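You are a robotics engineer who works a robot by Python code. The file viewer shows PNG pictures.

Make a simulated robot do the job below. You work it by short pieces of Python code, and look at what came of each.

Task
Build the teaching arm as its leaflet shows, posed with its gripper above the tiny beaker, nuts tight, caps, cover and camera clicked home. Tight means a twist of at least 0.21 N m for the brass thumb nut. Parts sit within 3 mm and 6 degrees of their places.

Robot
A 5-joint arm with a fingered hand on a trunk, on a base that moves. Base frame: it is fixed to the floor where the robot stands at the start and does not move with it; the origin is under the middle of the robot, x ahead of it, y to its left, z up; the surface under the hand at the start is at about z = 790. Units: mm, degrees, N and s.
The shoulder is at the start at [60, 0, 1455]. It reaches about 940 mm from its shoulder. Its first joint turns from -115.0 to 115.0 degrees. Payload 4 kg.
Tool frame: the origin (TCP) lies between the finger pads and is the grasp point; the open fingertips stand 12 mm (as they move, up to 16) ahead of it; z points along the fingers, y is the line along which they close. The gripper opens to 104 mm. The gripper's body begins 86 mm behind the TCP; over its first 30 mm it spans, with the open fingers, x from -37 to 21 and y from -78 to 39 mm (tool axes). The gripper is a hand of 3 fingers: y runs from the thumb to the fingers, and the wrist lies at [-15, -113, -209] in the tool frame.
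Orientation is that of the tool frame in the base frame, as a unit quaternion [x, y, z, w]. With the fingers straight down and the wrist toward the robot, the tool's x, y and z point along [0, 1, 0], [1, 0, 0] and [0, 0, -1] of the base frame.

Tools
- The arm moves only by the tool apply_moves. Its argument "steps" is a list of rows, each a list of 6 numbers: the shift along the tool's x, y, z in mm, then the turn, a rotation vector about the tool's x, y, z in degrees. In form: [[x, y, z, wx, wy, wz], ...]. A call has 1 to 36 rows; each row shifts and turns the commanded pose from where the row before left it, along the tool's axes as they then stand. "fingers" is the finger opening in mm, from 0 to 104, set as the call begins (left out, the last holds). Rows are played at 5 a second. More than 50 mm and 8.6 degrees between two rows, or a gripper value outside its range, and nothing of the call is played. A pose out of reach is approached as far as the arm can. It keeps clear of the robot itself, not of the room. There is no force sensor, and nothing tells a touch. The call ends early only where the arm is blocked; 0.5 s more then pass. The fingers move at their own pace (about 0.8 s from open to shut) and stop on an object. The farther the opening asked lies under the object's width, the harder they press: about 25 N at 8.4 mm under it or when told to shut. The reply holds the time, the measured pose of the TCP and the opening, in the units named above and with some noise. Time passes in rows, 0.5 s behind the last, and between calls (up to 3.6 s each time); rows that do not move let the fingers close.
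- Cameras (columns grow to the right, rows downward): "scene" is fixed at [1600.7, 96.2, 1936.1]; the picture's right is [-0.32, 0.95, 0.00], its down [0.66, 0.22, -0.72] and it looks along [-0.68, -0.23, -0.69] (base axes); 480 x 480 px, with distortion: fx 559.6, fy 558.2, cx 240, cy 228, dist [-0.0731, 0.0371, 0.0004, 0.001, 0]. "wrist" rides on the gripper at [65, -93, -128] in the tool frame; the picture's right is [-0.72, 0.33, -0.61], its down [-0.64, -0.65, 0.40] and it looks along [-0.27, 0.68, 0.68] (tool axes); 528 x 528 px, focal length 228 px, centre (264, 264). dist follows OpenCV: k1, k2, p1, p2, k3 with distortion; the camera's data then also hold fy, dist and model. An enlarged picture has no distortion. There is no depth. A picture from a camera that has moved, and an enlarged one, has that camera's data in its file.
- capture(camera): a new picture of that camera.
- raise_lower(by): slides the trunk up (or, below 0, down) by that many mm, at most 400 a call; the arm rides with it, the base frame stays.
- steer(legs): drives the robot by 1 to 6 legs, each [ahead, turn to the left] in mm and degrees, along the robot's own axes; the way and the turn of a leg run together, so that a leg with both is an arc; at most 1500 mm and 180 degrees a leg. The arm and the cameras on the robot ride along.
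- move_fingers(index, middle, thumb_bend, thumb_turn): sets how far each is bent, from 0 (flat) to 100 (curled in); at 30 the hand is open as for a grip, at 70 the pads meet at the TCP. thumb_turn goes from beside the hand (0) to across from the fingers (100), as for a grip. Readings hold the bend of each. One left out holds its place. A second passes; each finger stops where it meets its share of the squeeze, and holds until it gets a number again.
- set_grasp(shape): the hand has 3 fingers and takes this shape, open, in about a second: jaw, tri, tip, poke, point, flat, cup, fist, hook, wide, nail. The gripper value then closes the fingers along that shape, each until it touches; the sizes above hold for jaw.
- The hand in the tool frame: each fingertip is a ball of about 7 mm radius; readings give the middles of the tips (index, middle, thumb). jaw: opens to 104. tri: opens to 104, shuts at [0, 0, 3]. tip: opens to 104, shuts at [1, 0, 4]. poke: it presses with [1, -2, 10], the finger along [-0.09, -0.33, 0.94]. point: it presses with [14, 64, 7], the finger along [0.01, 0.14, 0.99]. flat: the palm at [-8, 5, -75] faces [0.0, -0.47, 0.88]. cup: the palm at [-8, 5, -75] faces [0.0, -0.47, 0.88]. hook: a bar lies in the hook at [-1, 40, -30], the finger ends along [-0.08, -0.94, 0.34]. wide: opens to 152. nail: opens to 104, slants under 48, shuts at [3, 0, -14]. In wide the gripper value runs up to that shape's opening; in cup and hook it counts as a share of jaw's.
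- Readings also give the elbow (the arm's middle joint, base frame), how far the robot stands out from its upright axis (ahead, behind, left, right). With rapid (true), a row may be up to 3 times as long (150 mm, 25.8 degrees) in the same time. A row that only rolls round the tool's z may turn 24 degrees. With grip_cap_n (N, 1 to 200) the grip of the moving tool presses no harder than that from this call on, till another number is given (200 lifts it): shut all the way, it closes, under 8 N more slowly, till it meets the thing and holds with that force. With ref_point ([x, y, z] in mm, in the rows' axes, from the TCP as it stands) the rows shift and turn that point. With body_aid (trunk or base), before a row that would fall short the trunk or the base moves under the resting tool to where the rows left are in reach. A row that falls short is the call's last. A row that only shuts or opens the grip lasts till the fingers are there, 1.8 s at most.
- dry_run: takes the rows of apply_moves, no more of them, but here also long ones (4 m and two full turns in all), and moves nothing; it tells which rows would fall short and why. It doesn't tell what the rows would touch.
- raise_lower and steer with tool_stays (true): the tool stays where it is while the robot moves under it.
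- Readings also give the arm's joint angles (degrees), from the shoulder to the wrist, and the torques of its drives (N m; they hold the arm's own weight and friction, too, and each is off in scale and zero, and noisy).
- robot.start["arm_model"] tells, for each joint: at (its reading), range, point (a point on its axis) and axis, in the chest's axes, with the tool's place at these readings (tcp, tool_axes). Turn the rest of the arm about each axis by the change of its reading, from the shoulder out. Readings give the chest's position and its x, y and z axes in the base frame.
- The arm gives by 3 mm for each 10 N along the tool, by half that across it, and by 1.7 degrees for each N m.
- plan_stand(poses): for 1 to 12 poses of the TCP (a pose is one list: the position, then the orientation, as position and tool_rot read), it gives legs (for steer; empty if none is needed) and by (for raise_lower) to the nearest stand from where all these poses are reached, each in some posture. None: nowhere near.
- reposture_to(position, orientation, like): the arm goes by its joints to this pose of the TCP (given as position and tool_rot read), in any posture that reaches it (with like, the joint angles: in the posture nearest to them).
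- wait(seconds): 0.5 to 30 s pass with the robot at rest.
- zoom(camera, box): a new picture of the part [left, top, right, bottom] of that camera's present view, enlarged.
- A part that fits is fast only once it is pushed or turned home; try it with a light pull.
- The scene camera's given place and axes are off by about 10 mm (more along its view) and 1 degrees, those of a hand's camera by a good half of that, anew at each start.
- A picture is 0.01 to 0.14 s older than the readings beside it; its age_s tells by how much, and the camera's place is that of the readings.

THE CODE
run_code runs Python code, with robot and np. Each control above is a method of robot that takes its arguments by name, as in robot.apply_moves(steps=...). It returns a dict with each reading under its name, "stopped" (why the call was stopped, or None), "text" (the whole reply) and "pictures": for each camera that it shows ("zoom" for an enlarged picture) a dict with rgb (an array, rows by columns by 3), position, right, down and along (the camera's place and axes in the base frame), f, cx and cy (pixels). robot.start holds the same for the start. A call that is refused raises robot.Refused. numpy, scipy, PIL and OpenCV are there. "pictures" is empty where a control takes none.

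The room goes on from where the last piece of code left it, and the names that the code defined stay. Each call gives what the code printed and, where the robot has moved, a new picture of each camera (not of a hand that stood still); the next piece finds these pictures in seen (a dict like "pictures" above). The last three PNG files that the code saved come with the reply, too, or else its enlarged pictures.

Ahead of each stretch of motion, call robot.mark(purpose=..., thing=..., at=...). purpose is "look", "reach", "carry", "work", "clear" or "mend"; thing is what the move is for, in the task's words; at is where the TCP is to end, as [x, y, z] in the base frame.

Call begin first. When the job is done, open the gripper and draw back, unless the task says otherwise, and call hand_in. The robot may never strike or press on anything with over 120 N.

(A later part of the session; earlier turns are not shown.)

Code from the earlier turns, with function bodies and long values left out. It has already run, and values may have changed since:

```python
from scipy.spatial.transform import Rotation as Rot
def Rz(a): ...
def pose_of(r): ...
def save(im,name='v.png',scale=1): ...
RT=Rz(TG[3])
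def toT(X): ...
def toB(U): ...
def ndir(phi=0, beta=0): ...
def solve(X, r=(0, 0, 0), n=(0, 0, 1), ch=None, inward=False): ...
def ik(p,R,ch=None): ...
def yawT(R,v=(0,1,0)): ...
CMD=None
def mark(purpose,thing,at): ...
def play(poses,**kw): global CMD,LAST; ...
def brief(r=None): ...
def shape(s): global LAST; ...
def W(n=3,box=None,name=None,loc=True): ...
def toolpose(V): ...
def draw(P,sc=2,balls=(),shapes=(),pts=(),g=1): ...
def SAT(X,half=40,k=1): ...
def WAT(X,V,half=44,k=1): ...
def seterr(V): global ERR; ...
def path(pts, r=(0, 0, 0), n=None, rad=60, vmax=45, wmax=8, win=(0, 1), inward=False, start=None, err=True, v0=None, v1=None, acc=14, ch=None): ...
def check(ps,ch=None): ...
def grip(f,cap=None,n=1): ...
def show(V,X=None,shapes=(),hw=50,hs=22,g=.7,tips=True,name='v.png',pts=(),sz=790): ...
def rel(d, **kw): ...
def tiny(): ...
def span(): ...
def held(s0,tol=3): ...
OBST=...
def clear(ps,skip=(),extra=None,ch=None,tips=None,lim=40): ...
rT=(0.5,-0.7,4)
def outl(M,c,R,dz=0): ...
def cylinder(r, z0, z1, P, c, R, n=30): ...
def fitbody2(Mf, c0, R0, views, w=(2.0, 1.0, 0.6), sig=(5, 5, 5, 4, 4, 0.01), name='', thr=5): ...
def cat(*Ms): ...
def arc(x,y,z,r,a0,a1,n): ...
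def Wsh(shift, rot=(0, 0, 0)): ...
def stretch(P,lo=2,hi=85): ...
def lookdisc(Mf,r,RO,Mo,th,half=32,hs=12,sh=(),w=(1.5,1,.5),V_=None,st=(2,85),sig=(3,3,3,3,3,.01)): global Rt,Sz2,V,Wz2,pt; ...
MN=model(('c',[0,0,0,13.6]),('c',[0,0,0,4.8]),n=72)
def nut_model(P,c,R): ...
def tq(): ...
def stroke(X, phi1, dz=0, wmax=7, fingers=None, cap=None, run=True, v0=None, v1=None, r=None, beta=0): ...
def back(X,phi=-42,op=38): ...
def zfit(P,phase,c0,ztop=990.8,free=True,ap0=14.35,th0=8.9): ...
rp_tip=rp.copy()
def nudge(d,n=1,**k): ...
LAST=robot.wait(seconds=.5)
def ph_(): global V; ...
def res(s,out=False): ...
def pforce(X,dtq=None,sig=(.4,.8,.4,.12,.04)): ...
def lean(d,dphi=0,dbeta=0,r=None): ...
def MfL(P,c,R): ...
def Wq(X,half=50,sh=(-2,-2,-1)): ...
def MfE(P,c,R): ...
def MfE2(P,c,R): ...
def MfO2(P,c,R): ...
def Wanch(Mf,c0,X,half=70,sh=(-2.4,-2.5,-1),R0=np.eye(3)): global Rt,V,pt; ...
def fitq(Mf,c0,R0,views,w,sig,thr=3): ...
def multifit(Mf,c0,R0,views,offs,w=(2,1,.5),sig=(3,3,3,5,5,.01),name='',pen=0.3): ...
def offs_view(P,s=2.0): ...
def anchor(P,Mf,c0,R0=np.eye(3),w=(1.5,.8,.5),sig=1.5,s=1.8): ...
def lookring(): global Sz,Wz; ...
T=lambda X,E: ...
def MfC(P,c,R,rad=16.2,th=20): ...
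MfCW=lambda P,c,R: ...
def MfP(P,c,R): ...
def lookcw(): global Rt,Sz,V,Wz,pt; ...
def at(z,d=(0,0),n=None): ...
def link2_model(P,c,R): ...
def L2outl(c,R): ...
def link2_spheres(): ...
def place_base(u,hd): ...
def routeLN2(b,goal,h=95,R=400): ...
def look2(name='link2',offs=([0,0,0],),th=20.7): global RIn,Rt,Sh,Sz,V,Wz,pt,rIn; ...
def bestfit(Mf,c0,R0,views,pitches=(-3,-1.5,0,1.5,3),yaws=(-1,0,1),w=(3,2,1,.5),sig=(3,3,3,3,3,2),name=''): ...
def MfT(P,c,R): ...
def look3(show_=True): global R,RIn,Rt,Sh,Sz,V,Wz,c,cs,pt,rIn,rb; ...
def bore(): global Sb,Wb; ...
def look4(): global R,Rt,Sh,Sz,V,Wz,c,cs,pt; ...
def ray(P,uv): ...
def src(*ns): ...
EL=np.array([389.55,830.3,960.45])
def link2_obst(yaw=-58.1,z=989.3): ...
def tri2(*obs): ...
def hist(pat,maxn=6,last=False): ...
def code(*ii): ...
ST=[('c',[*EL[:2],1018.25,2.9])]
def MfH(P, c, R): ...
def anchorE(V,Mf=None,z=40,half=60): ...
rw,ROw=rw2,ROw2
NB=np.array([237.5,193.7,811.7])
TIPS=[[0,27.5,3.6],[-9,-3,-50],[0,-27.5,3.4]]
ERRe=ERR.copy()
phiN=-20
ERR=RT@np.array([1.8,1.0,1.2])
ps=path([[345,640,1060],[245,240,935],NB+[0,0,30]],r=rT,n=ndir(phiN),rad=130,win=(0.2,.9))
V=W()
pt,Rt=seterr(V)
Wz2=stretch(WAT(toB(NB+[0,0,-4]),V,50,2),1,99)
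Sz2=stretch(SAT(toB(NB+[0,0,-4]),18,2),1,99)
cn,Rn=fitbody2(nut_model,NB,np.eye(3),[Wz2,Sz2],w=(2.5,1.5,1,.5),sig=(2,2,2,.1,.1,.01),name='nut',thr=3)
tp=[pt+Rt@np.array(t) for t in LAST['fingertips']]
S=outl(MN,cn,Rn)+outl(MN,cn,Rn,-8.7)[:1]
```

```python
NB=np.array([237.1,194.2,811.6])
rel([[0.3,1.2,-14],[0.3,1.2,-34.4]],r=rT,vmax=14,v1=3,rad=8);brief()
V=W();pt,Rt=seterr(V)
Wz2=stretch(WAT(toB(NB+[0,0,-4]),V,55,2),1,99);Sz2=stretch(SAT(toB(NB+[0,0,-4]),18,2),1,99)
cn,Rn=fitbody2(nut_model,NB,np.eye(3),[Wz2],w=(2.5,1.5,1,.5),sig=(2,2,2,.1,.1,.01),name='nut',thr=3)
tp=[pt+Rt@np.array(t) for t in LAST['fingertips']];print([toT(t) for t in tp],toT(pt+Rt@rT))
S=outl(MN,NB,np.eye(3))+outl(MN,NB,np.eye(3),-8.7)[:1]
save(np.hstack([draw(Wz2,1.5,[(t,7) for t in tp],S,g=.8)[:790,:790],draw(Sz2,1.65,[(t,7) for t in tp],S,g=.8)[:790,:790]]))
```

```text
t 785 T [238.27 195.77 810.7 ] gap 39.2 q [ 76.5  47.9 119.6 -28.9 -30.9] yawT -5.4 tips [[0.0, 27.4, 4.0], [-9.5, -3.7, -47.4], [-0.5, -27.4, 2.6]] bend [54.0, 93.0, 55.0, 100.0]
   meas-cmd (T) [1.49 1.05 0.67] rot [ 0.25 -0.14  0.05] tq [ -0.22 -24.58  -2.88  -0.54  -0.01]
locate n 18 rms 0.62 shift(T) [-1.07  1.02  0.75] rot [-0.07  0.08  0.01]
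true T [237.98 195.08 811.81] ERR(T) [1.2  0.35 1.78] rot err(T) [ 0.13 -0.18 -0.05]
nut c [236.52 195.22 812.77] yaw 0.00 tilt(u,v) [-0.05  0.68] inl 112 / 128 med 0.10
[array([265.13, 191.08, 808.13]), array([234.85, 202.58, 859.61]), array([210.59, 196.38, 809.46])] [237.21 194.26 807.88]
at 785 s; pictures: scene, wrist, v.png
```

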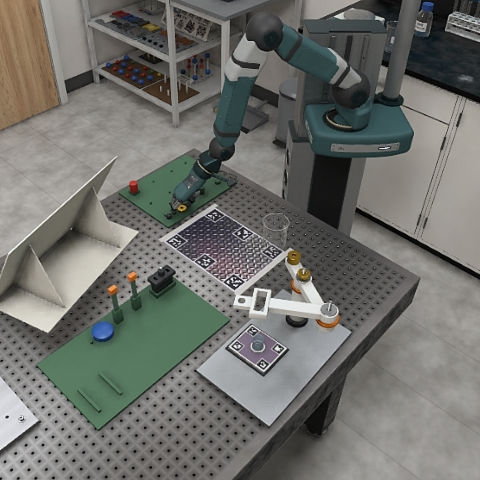

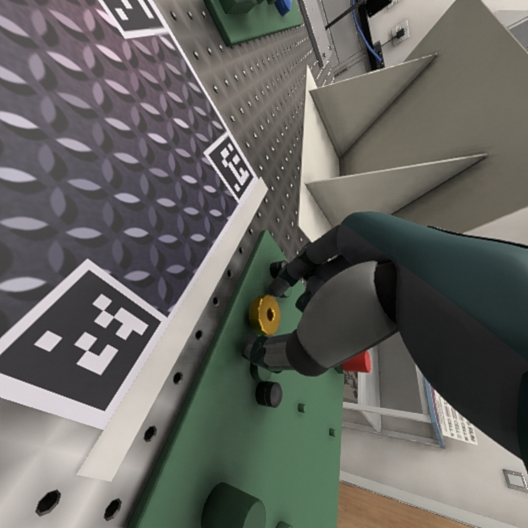

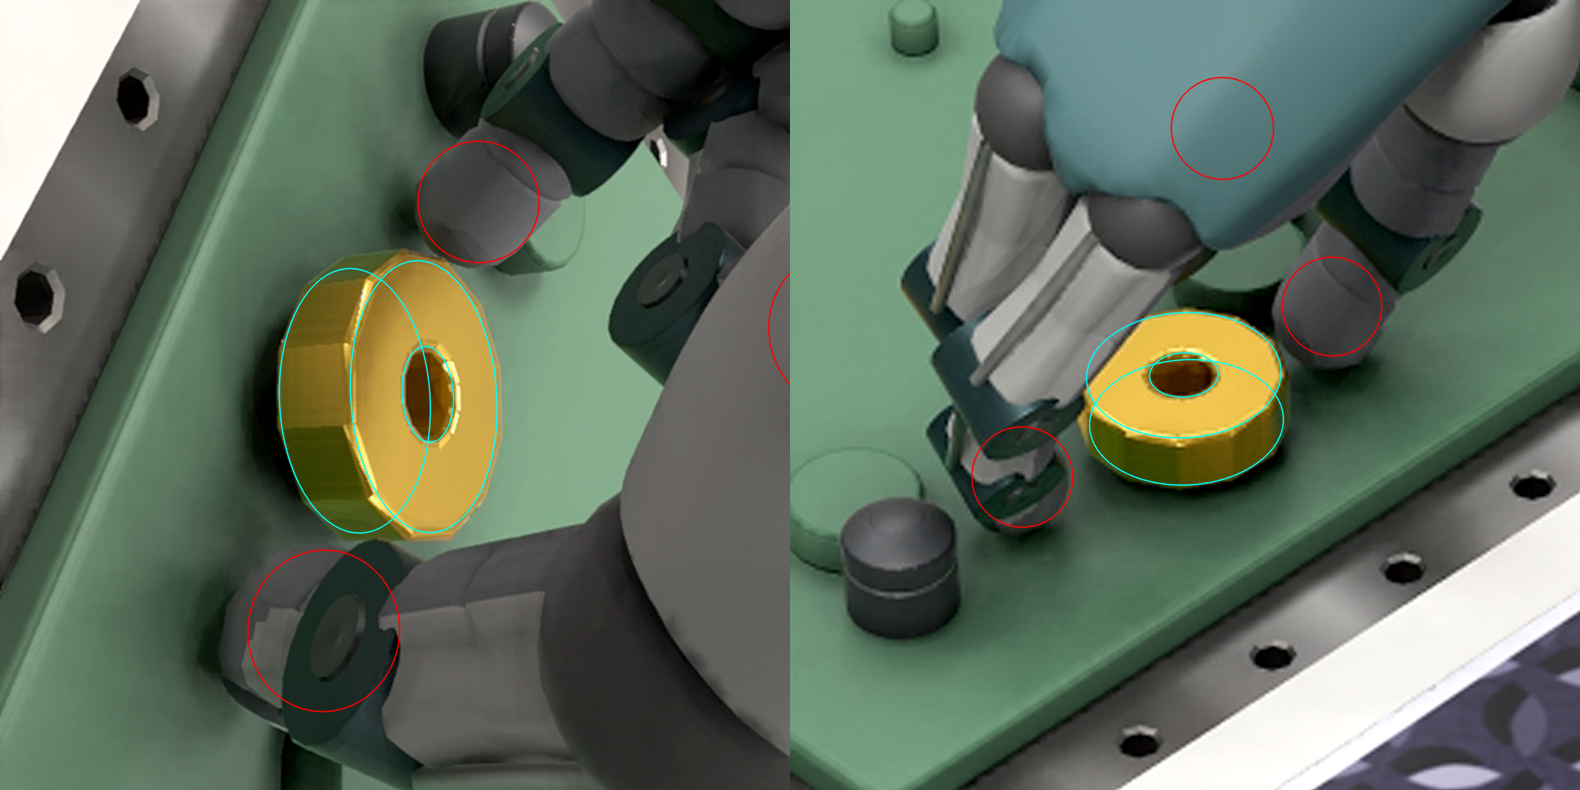

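```python
rel([-0.6,0.3,-1.4],r=rT,vmax=2)
grip(0,10,n=3);brief()
mark('carry','brass thumb nut',toB([*EL[:2],1008]))
rel([0,0,30],r=rT,vmax=10,v0=3,v1=8);brief();s0=span()
V=W();pt,Rt=seterr(V)
nN=ndir(phiN);rn=rT-5.0*nN;ROn=Rt.T@RT
c,R,rn,ROn=lookdisc(nut_model,rn,ROn,MN,8.7,half=45,hs=14,w=(3,2,1,.5),V_=V,st=(1,99));print(ROn[:,2]*57.3,nN*57.3)
```

```text
t 787 T [237.37 197.35 810.7 ] gap 19.9 q [ 76.5  47.8 119.8 -28.8 -30.9] yawT -5.5 tips [[0.1, 19.1, 4.4], [-9.5, -3.7, -47.4], [-1.4, -19.4, 4.6]] bend [60.0, 93.0, 63.0, 100.0]
   meas-cmd (T) [1.19 2.32 2.07] rot [0.23 0.02 0.02] tq [ -0.5  -22.33  -2.64  -0.62   0.02]
t 788 T [236.63 195.28 838.3 ] gap 20.9 q [ 76.6  43.1 121.6 -26.1 -30.9] yawT -5.5 tips [[0.1, 19.1, 4.4], [-9.2, -3.1, -57.1], [-0.1, -20.6, 3.3]] bend [60.0, 100.0, 62.0, 100.0]
   meas-cmd (T) [ 0.45  0.26 -0.33] rot [0.14 0.09 0.  ] tq [ -0.77 -24.79  -2.64  -0.66   0.02]
locate n 27 rms 0.64 shift(T) [-1.29 -0.48 -0.86] rot [0.06 0.15 0.04]
true T [236.43 195.69 839.11] ERR(T) [0.25 0.67 0.48] rot err(T) [ 0.13 -0.25 -0.02]
true T [236.43 195.69 839.11] ERR(T) [0.25 0.67 0.48] rot err(T) [ 0.13 -0.25 -0.02]
rigid [235.64 194.86 840.17]
fit c [236.77 194.52 838.79] yaw -0.01 tilt(u,v) [0.22 0.71] inl 159 / 210 med 0.14
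in hand [-0.96  0.45  0.68] moved [0.25 1.15 1.38]
[-18.78   0.39 -54.14] [19.6   0.   53.84]
at 788 s; pictures: scene, wrist, v.png
```

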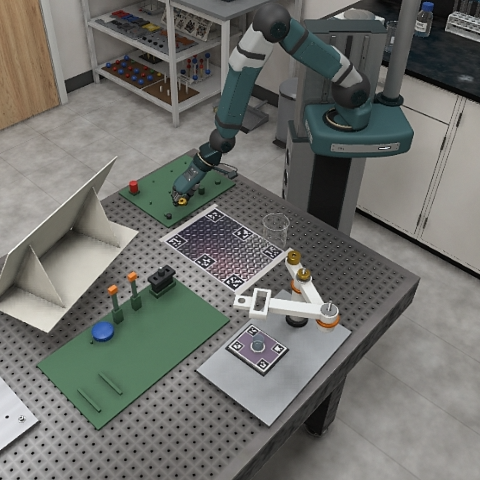

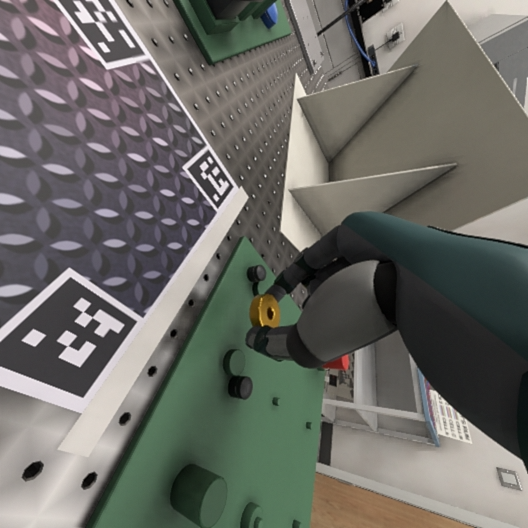

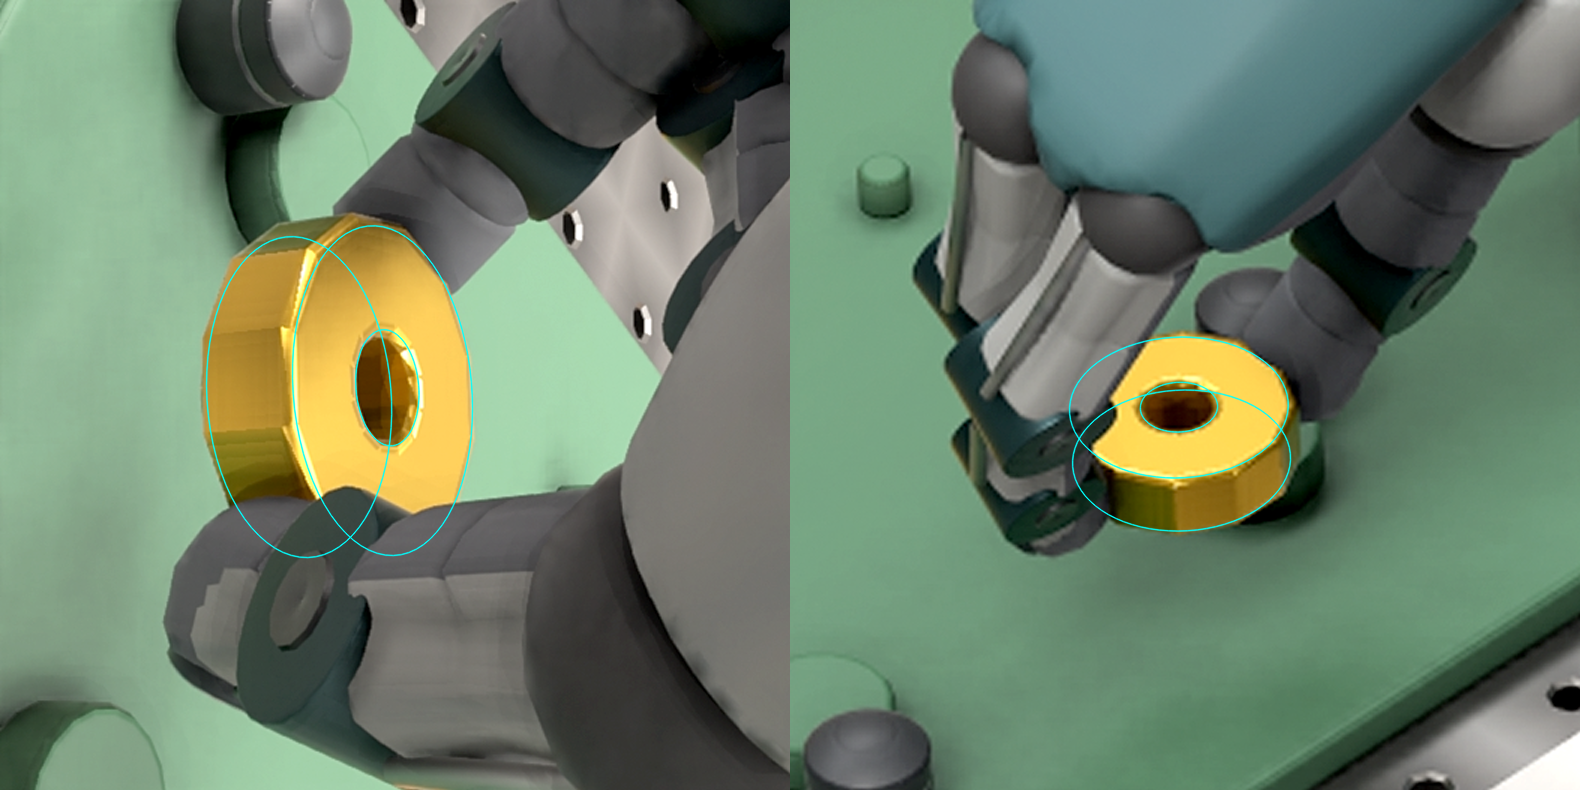

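```python
OBST.pop('nutB',None);rp=rp_tip.copy()
ERR=RT@np.array([.3,-1.8,2.4])
for ph in(-42,-23,0,23,42):
    p1=solve(toB([*EL[:2],1000.5])-ERR,rp,ndir(ph));print(ph,round(yawT(p1[1])),ik(*p1).round(0));clear([p1],tips=TIPS,lim=18,skip=('L1stud','L1hex'))
nN=-ROn[:,2]
ps=path([[245,240,935],[340,690,1080],[*EL[:2],1068],[*EL[:2],1038]],r=rn,n=nN,rad=110,vmax=42,v0=8);check(ps);assert clear(ps,extra=[[*(rn+6*nN),9]],lim=40)>4
play(ps);brief();held(s0)
c,R,rn2,ROn2=lookdisc(nut_model,rn,ROn,MN,8.7,half=55,hs=16,w=(3,2,1,.5),st=(1,99),sh=ST+[('c',[*EL[:2],992.2,17.6])])
```

```text
-42 76 [ 13.  41.  93.  -7. -56.]
clear {'L2_15': (4, 0, 12), 'L2_30': (6, 0, 12), 'L2_45': (13, 0, 12), 'L2hub': (4, 0, 10), 'w2': (4, 0, 10)}
-23 60 [ 14.  43.  82.  12. -35.]
clear {'L2_15': (7, 0, 12), 'L2_30': (11, 0, 12), 'L2hub': (4, 0, 10), 'w2': (4, 0, 10)}
0 31 [16. 45. 76. 22. -0.]
clear {'L2_15': (11, 0, 10), 'L2hub': (4, 0, 10), 'w2': (4, 0, 10)}
23 2 [17. 42. 86.  9. 35.]
clear {'L2_15': (6, 0, 10), 'L2_30': (9, 0, 10), 'L2hub': (4, 0, 10), 'w2': (4, 0, 10)}
42 -13 [ 18.  41.  97. -11.  56.]
clear {'L2_15': (3, 0, 10), 'L2_30': (5, 0, 10), 'L2_45': (12, 0, 10), 'L2hub': (4, 0, 10), 'w2': (3, 0, 10)}
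rows 22 q range [ 14.16  15.45  78.52 -26.24 -31.18] [ 76.68  43.12 130.32  20.21 -29.72] ok
clear {'capA': (32, 0, 12), 'capB': (25, 0, 10), 'stubA': (27, 0, 12), 'stubB': (30, 0, 10), 'L1hex': (35, 22, 35), 'L1stud': (5, 22, 35), 'L2_15': (34, 22, 35), 'L2_30': (37, 22, 35), 'L2hub': (34, 22, 35), 'w2': (31, 22, 35)}
t 793 T [ 389.34  832.38 1038.3 ] gap 22.1 q [ 14.2  41.1  78.5  18.7 -29.7] yawT 55.8 tips [[0.1, 17.7, 4.0], [-9.2, -3.1, -57.1], [-0.1, -20.6, 3.3]] bend [61.0, 100.0, 62.0, 100.0]
   meas-cmd (T) [1.28 0.02 2.37] rot [ 0.21 -0.35 -0.17] tq [  0.02 -29.75  -5.98  -0.77  -0.01]
locate n 13 rms 0.24 shift(T) [-2.75 -2.07 -0.45] rot [-0.23  0.   -0.04]
true T [ 387.49  830.79 1037.91] ERR(T) [-0.57 -1.57  1.99] rot err(T) [ 0.12 -0.17 -0.15]
rigid [ 388.68  830.53 1037.59]
fit c [ 388.42  830.02 1037.97] yaw 61.28 tilt(u,v) [-0.  0.] inl 110 / 166 med 0.14
in hand [-1.15 -0.12  0.34] moved [-0.19 -0.57 -0.34]
at 793 s; pictures: scene, wrist, v.png
```

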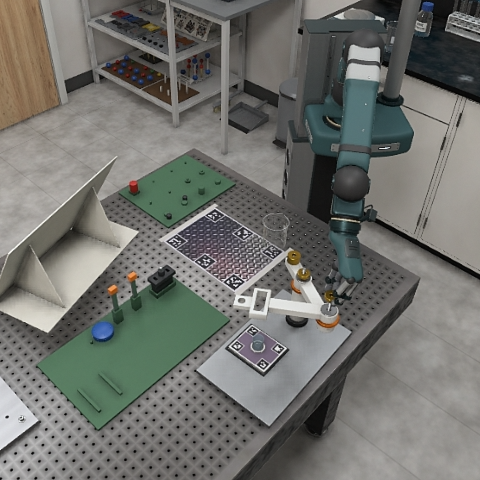

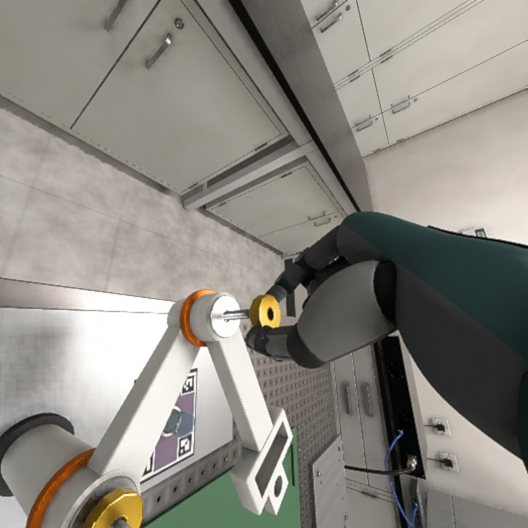

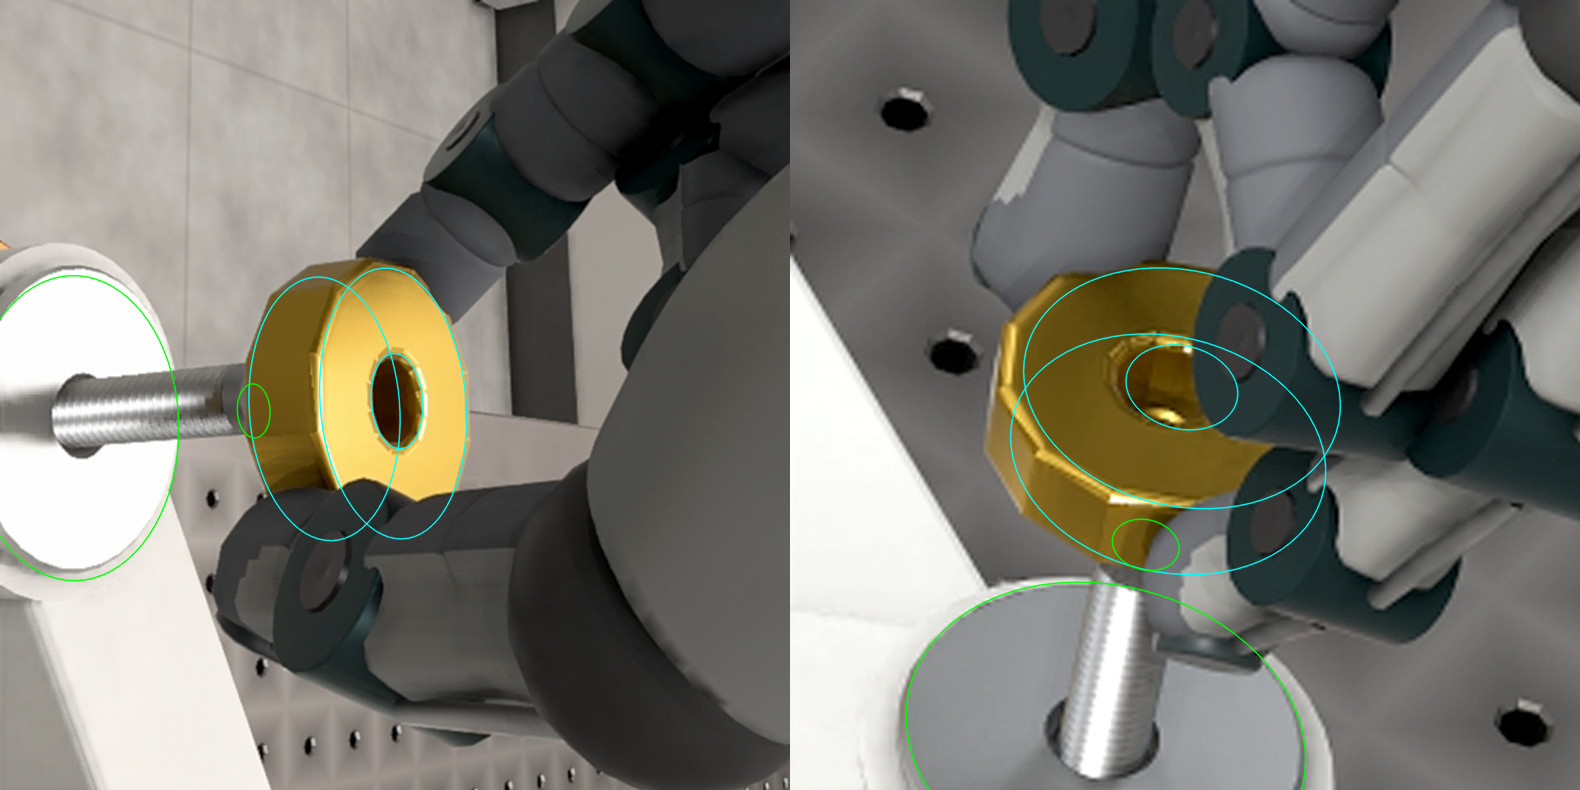

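```python
def MfS(z0,z1):
    def Mf(P,c,R): return cylinder(3.9,z0,z1,P,c,R,24)
    return Mf
def lateral(P,X):
    d=X-toT(P['position']);e=np.array([-d[1],d[0],0]);return e/np.linalg.norm(e)
def fit1(Mf,c0,P,s=1.0,w=(1.5,1,.5)):
    Rs=[fitq(Mf,c0+o,np.eye(3),[P],w,(2,2,2,.001,.001,.001)) for o in offs_view(P,s)]
    Rs=[r for r in Rs if np.degrees(Rot.from_matrix(r[1]).magnitude())<1.5] or Rs
    c,R,n,m=max(Rs,key=lambda r:r[2]-.3*np.sum((r[0]-c0)**2));return c,n,m
def nut_off(c0,z0=34,z1=52):
    A=[];b=[];out=[]
    for P in (Wz2,Sz2):
        e=lateral(P,EL+[0,0,50]);cs,n1,m1=fit1(MfS(z0,z1),EL,P);cn,n2,m2=fit1(nut_model,c0,P,1.2)
        print('e',e,'stud %.2f (%d/%d)'%((cs-EL)@e,n1,m1),'nut %.2f (%d/%d)'%((cn-EL)@e,n2,m2),cn);A.append(e[:2]);b.append((cn-cs)@e);out.append((cs,cn))
    d=np.linalg.solve(A,b);print('offset',d)
    save(np.hstack([draw(P,k,(),outl(MN,o[1],np.eye(3))+outl(MN,o[1],np.eye(3),-8.7)[:1]+[('c',[*o[0][:2],EL[2]+z,3.9]) for z in (z0,z1)],g=.8)[:790,:790] for P,k,o in zip((Wz2,Sz2),(1.5,1.65),out)]))
    return d,out
d,out=nut_off(c,34,47)
```

```text
e [-0.11  0.99  0.  ] stud 1.36 (48/48) nut -0.04 (90/109) [ 388.1   830.09 1038.17]
e [ 0.45 -0.89  0.  ] stud -2.23 (30/31) nut 1.20 (58/92) [ 389.49  828.93 1038.91]
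offset [ 6.26 -0.68]
at 793 s; pictures: v.png
```

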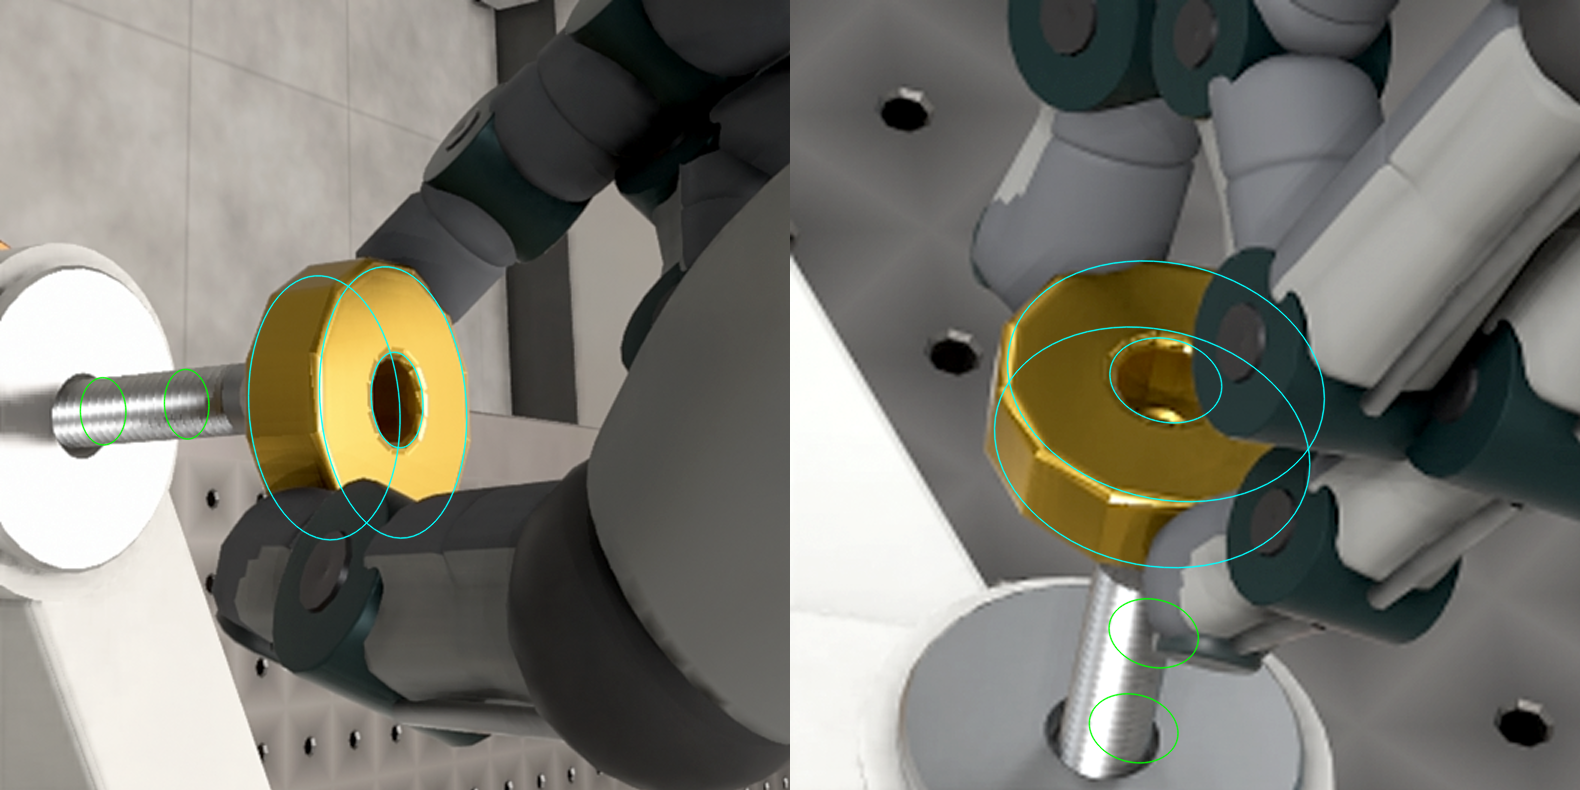

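```python
rn,ROn=rn2,ROn2
rel([[0.8,1.5,-2.5],[0.8,1.5,-11]],r=rn,vmax=3,v0=2.5,v1=2,rad=1);brief();held(s0)
c,R,rn2,ROn2=lookdisc(nut_model,rn,ROn,MN,8.7,half=55,hs=16,w=(3,2,1,.5),st=(1,99),sh=ST+[('c',[*EL[:2],992.2,17.6])],V_=Wsh([-2.3,-3.0,-.3]))
```

```text
t 794 T [ 389.81  835.31 1026.5 ] gap 22.6 q [ 14.1  42.2  78.4  17.7 -29.6] yawT 55.9 tips [[0.1, 15.8, 3.5], [-9.1, -2.6, -56.3], [0.1, -17.5, 2.6]] bend [64.0, 99.0, 61.0, 100.0]
   meas-cmd (T) [0.95 1.45 1.57] rot [ 0.31 -0.34 -0.05] tq [ -0.27 -29.38  -6.34  -0.62  -0.01]
Traceback (most recent call last):
  File "code293", line 2, in <module>
    rel([[0.8,1.5,-2.5],[0.8,1.5,-11]],r=rn,vmax=3,v0=2.5,v1=2,rad=1);brief();held(s0)
                                                                              ~~~~^^^^
  File "code47", line 5, in held
    if abs(span()-s0)>tol: tiny();raise Exception('grip changed: %.1f -> %.1f'%(s0,span()))
                                  ^^^^^^^^^^^^^^^^^^^^^^^^^^^^^^^^^^^^^^^^^^^^^^^^^^^^^^^^^
Exception: grip changed: 39.7 -> 33.3
at 794 s; pictures: scene, wrist, none.png
```

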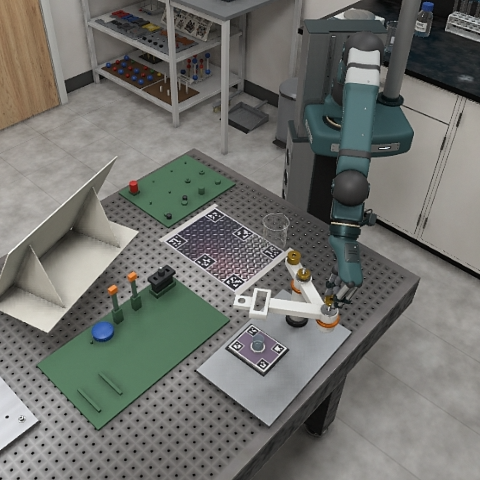

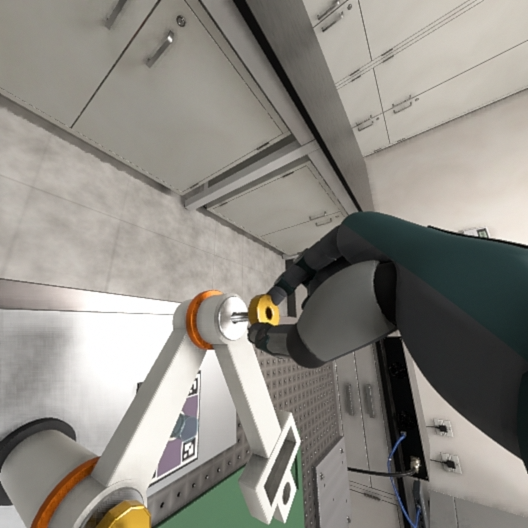

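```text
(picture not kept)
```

```python
c,R,rn2,ROn2=lookdisc(nut_model,rn,ROn,MN,8.7,half=55,hs=16,w=(3,2,1,.5),st=(1,99),sh=ST+[('c',[*EL[:2],992.2,17.6])],V_=Wsh([-2.3,-3.0,-.3]))
```

```text
true T [ 388.37  831.55 1027.95] ERR(T) [-0.49 -2.3   3.02] rot err(T) [ 0.41 -0.21 -0.05]
rigid [ 389.3   830.79 1028.  ]
fit c [ 389.32  831.52 1026.58] yaw 61.42 tilt(u,v) [-1.12  0.84] inl 121 / 159 med 0.13
in hand [-0.32  0.49  1.57] moved [0.84 0.6  1.23]
at 794 s; pictures: v.png
```

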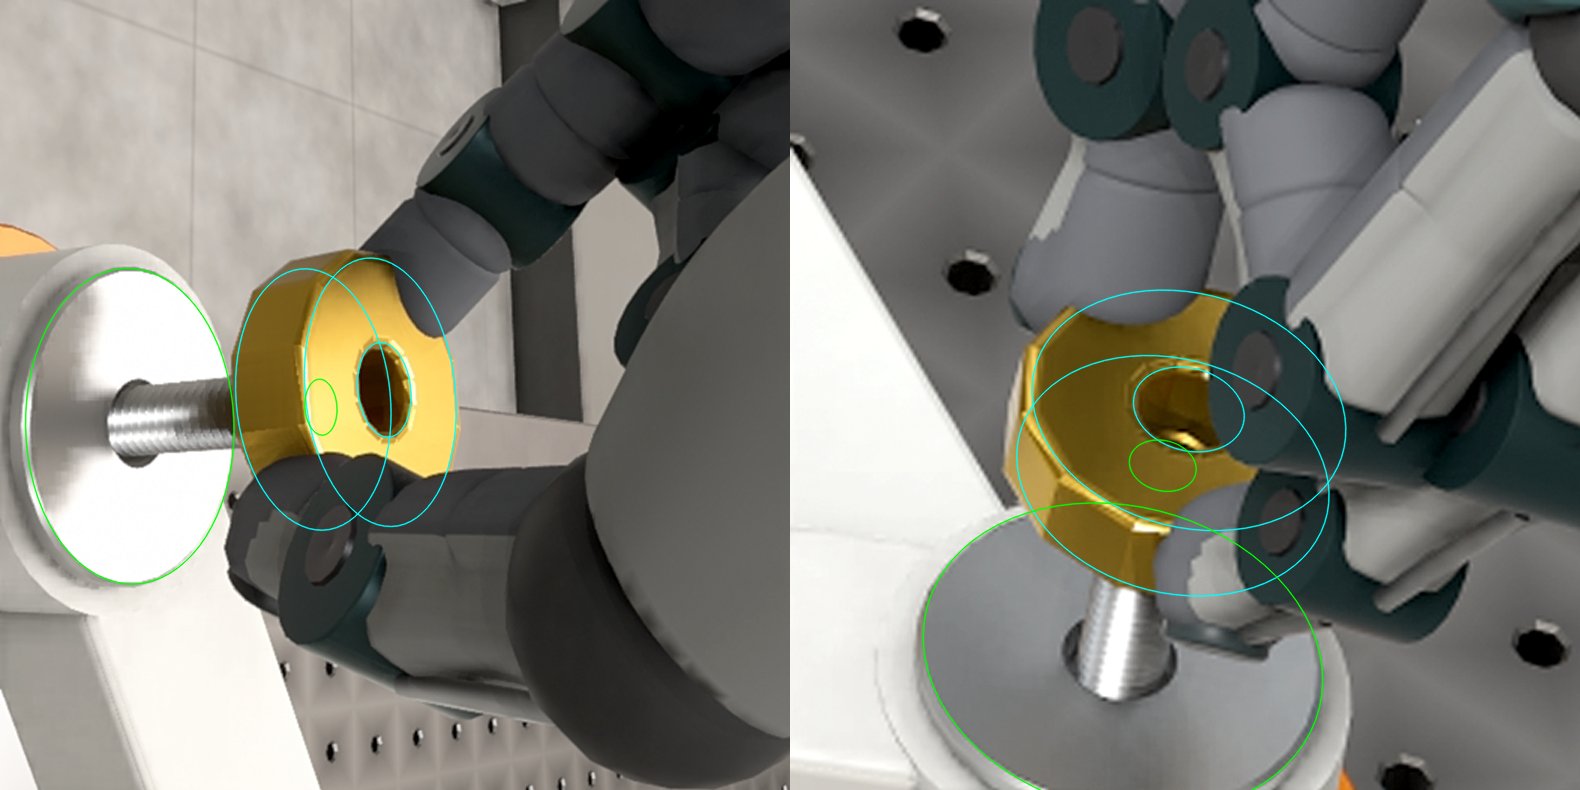

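```python
s0=span();t0=tq().copy();z=1026.8
for i in range(5):
    rel([0.1 if i<2 else 0,-0.3 if i<2 else 0,-3.5],r=rn,vmax=3.6,v0=3.6,v1=3.6);z-=3.5
    d=tq()-t0;print(z,d,(pose_of(LAST)[0]-CMD[0])@RT,span())
    if d[2]>1.3 or d[3]>.4 or abs(span()-s0)>4: break
c,R,rn2,ROn2=lookdisc(nut_model,rn2,ROn2,MN,8.7,half=55,hs=16,w=(3,2,1,.5),st=(1,99),sh=ST+[('c',[*EL[:2],992.2,17.6])],V_=Wsh([-2.3,-3.0,-.3]))
```

```text
1023.3 [-0.23 -0.66  0.36 -0.2  -0.04] [1.34 0.11 3.37] 33.3
1019.8 [-0.48 -0.04  0.21 -0.07  0.04] [1.35 1.43 3.27] 33.3
1016.3 [ 0.11 -0.7   0.24 -0.09 -0.03] [1.66 0.7  2.67] 33.3
1012.8 [ 0.36 -0.24  0.47 -0.15  0.06] [2.41 1.24 1.97] 33.3
1009.3 [ 0.68  0.47  0.84 -0.03 -0.04] [2.65 0.69 3.27] 32.6
true T [ 389.42  832.21 1010.17] ERR(T) [ 0.36 -1.05  2.74] rot err(T) [ 0.32 -0.31 -0.12]
rigid [ 390.37  832.17 1008.8 ]
fit c [ 390.22  831.72 1008.3 ] yaw 61.28 tilt(u,v) [-0.2   3.09] inl 106 / 152 med 0.15
in hand [-0.28  0.02  2.07] moved [ 0.04 -0.47  0.51]
at 797 s; pictures: scene, wrist, v.png
```

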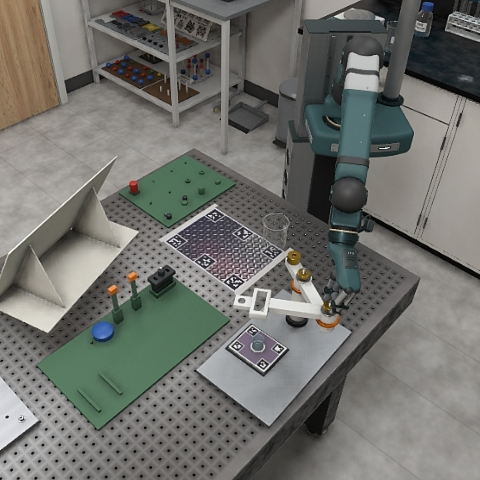

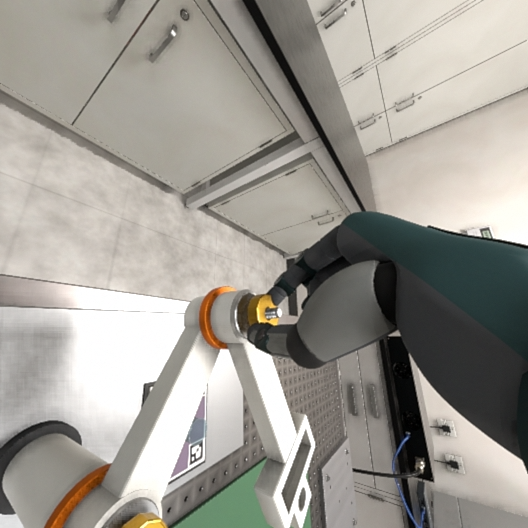

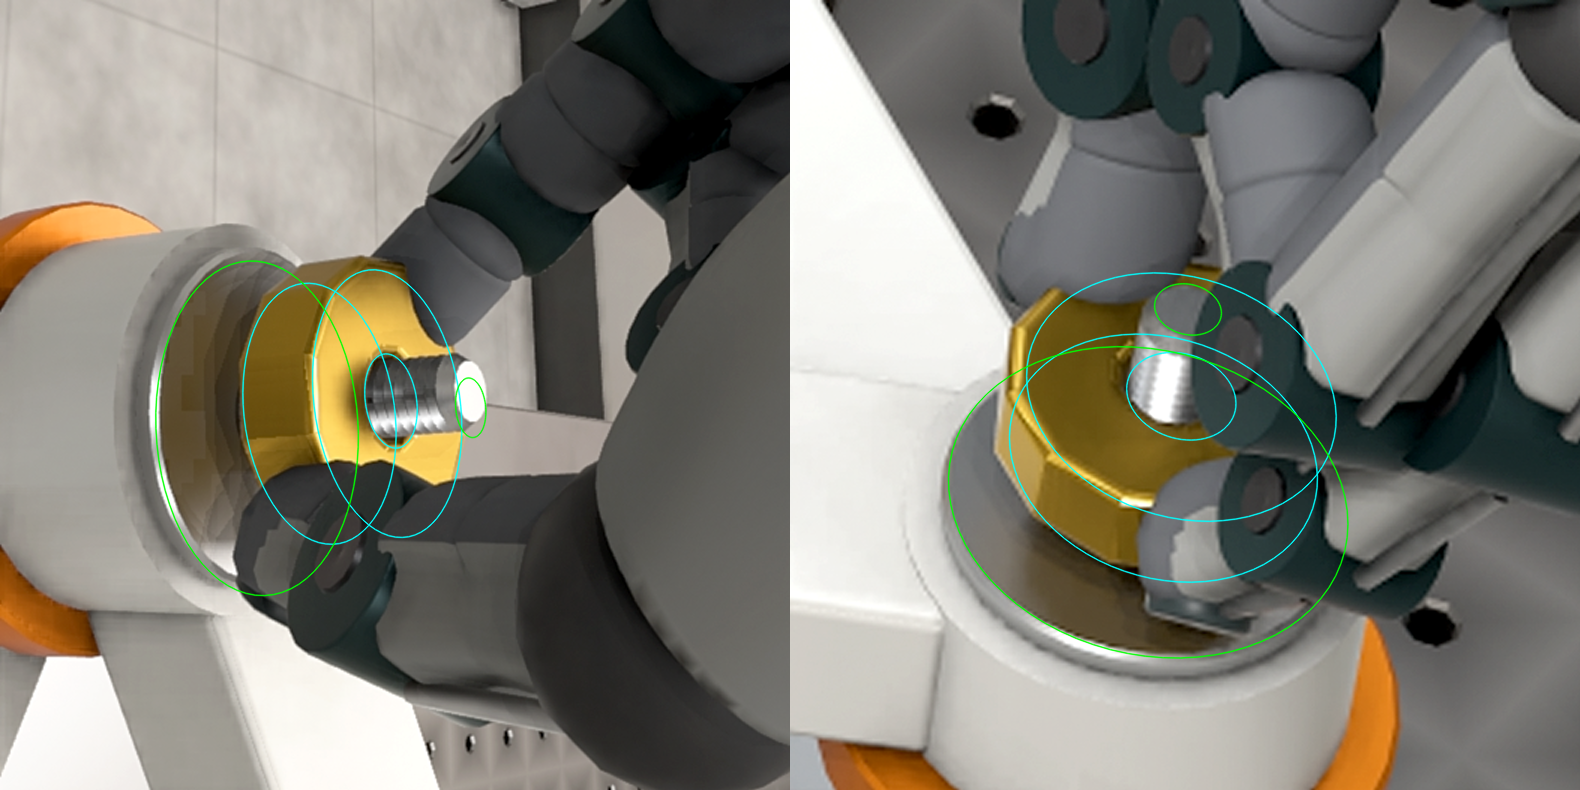

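```python
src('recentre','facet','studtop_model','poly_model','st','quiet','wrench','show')
hist(r'cycle\(PO',3)
tiny()
```

```text
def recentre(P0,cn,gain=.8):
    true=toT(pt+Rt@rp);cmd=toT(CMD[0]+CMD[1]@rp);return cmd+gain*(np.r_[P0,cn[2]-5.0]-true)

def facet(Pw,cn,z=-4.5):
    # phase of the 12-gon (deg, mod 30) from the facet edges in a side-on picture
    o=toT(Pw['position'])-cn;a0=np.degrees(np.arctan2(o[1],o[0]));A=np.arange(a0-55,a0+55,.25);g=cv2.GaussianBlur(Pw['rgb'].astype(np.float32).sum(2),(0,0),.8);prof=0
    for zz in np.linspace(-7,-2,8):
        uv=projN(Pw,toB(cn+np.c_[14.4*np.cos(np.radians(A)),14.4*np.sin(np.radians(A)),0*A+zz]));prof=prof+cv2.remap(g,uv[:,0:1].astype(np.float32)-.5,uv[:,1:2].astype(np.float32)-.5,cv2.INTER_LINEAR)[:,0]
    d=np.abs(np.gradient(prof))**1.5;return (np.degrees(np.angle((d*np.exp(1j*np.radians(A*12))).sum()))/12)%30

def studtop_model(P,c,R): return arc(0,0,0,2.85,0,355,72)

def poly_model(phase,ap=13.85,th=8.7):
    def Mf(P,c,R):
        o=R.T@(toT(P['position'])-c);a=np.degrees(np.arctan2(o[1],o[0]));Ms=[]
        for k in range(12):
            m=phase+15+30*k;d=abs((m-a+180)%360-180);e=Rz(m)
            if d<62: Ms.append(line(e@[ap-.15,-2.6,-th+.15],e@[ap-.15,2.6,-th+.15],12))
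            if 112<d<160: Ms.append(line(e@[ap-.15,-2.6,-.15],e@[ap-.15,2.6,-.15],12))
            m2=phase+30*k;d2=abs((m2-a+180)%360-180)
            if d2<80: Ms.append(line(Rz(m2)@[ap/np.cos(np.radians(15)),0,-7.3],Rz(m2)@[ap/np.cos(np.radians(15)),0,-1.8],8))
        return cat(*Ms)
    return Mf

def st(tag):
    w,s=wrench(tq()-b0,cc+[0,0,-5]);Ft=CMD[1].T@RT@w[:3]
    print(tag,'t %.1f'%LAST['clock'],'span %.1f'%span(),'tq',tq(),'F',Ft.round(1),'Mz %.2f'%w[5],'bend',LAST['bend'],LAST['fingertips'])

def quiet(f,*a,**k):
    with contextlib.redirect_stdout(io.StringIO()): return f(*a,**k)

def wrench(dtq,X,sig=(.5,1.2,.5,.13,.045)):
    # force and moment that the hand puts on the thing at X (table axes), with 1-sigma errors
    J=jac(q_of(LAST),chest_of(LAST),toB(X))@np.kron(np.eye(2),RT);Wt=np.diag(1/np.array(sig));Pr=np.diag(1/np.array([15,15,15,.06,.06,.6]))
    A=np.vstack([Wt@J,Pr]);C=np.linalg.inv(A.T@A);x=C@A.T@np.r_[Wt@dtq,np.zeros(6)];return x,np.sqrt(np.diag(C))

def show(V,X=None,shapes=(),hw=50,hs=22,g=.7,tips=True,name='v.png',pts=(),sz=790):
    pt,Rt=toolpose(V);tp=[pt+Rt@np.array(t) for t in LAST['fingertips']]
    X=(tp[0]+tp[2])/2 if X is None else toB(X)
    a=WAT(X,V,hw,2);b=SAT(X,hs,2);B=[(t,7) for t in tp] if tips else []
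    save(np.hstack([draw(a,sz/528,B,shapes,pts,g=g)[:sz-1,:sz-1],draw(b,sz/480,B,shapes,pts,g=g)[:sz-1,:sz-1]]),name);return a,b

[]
at 797 s; pictures: none.png
```

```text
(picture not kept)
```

```python
mark('work','brass thumb nut',toB([*EL[:2],1005]))
ZTOP=1018.25;cc=np.r_[EL[:2],1008.4];SH=np.array([-2.4,-2.8,-.3])
def ln2(pic=True):
    global V,pt,Rt,cc,Wz2,Sz2
    V=Wsh(SH);P=stretch(WAT(toB(cc+[0,0,-2]),V,50,2),1,99);T0=np.r_[cc[:2],ZTOP]
    def Mf(P,c,R): return cat(arc(0,0,0,2.85,0,355,40),cylinder(3.9,-7,-1.6,P,c,R,10))
    Rs=[fitq(Mf,T0+o,np.eye(3),[P],(1.2,.7,.4),(2,2,2,.001,.001,.001)) for o in offs_view(P,1.3)]
    c,R,n,m=max(Rs,key=lambda r:r[2]-.5*np.sum((r[0]-T0)**2))
    d=T0-c;a=T0-toT(P['position']);a/=np.linalg.norm(a);d=d-a*(d@a)
    V['position']=V['position']+RT@d;P['position']=P['position']+RT@d;pt,Rt=toolpose(V);Wz2=P
    R_=[zfit(P,p0,cc+[0,0,dz],free=False,ap0=14.5,th0=8.6,ztop=ZTOP) for p0 in range(0,30,5) for dz in (-.7,0)]
    x,n2,m2=max(R_,key=lambda r:r[1]);dz=x[0]-cc[2];cc=np.r_[cc[:2],x[0]]
    off=np.r_[cc[:2],cc[2]-5]-toT(pt+Rt@rp)
    print('   anchor',d,'(%d/%d)'%(n,m),'nut z %.2f (%+.2f) phase %.1f (%d/%d)'%(x[0],dz,x[1]%30,n2,m2),'off',off)
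    if pic:
        Sz2=stretch(SAT(toB(cc+[0,0,-4]),16,2),1,99);tp=[pt+Rt@np.array(t) for t in LAST['fingertips']];B=[(tp[0],7),(tp[2],7)]
        S=[('x',toB(cc+np.array([Rz(x[1]+30*k)@[14.5/np.cos(np.radians(15)),0,-.5] for k in range(12)]))),('c',[*T0,2.85])]
        save(np.hstack([draw(P,1.5,B,S,g=.8)[:790,:790],draw(Sz2,1.65,B,S,g=.8)[:790,:790]]))
    return off,x[1]%30
XP=toT(CMD[0]+CMD[1]@rp);print(XP)
print('turned',stroke(XP+[-.3,-.3,-.3],42,dz=-.5,wmax=6));brief()
XP=XP+[-.3,-.3,-3]
back(XP);brief();off,ph=ln2()
```

```text
[ 390.33  833.15 1003.9 ]
turned -68.53607352584437
t 802 T [ 391.97  831.34 1007.8 ] gap 20.3 q [ 17.8  40.6  95.8 -10.4  56.3] yawT -12.6 tips [[0.5, 15.3, 4.2], [-9.1, -2.6, -56.3], [0.4, -18.4, 2.7]] bend [63.0, 99.0, 62.0, 100.0]
   meas-cmd (T) [3.07 0.84 2.01] rot [ 0.26 -0.19  0.02] tq [  0.34 -28.18  -5.54  -0.92   0.02]
t 806 T [ 391.39  833.16 1006.8 ] gap 38.9 q [ 12.9  40.8  91.8  -6.4 -56.5] yawT 75.5 tips [[-0.4, 25.6, 3.6], [-8.7, -3.6, -47.4], [0.3, -26.9, 3.1]] bend [55.0, 93.0, 55.0, 100.0]
   meas-cmd (T) [3.84 0.3  3.08] rot [-0.04 -0.37 -0.16] tq [  0.06 -27.58  -5.24  -0.77   0.04]
   anchor [0.07 0.16 0.62] (43/47) nut z 1008.57 (+0.17) phase 5.9 (66/132) off [-1.77  0.24  0.73]
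at 806 s; pictures: scene, wrist, v.png
```

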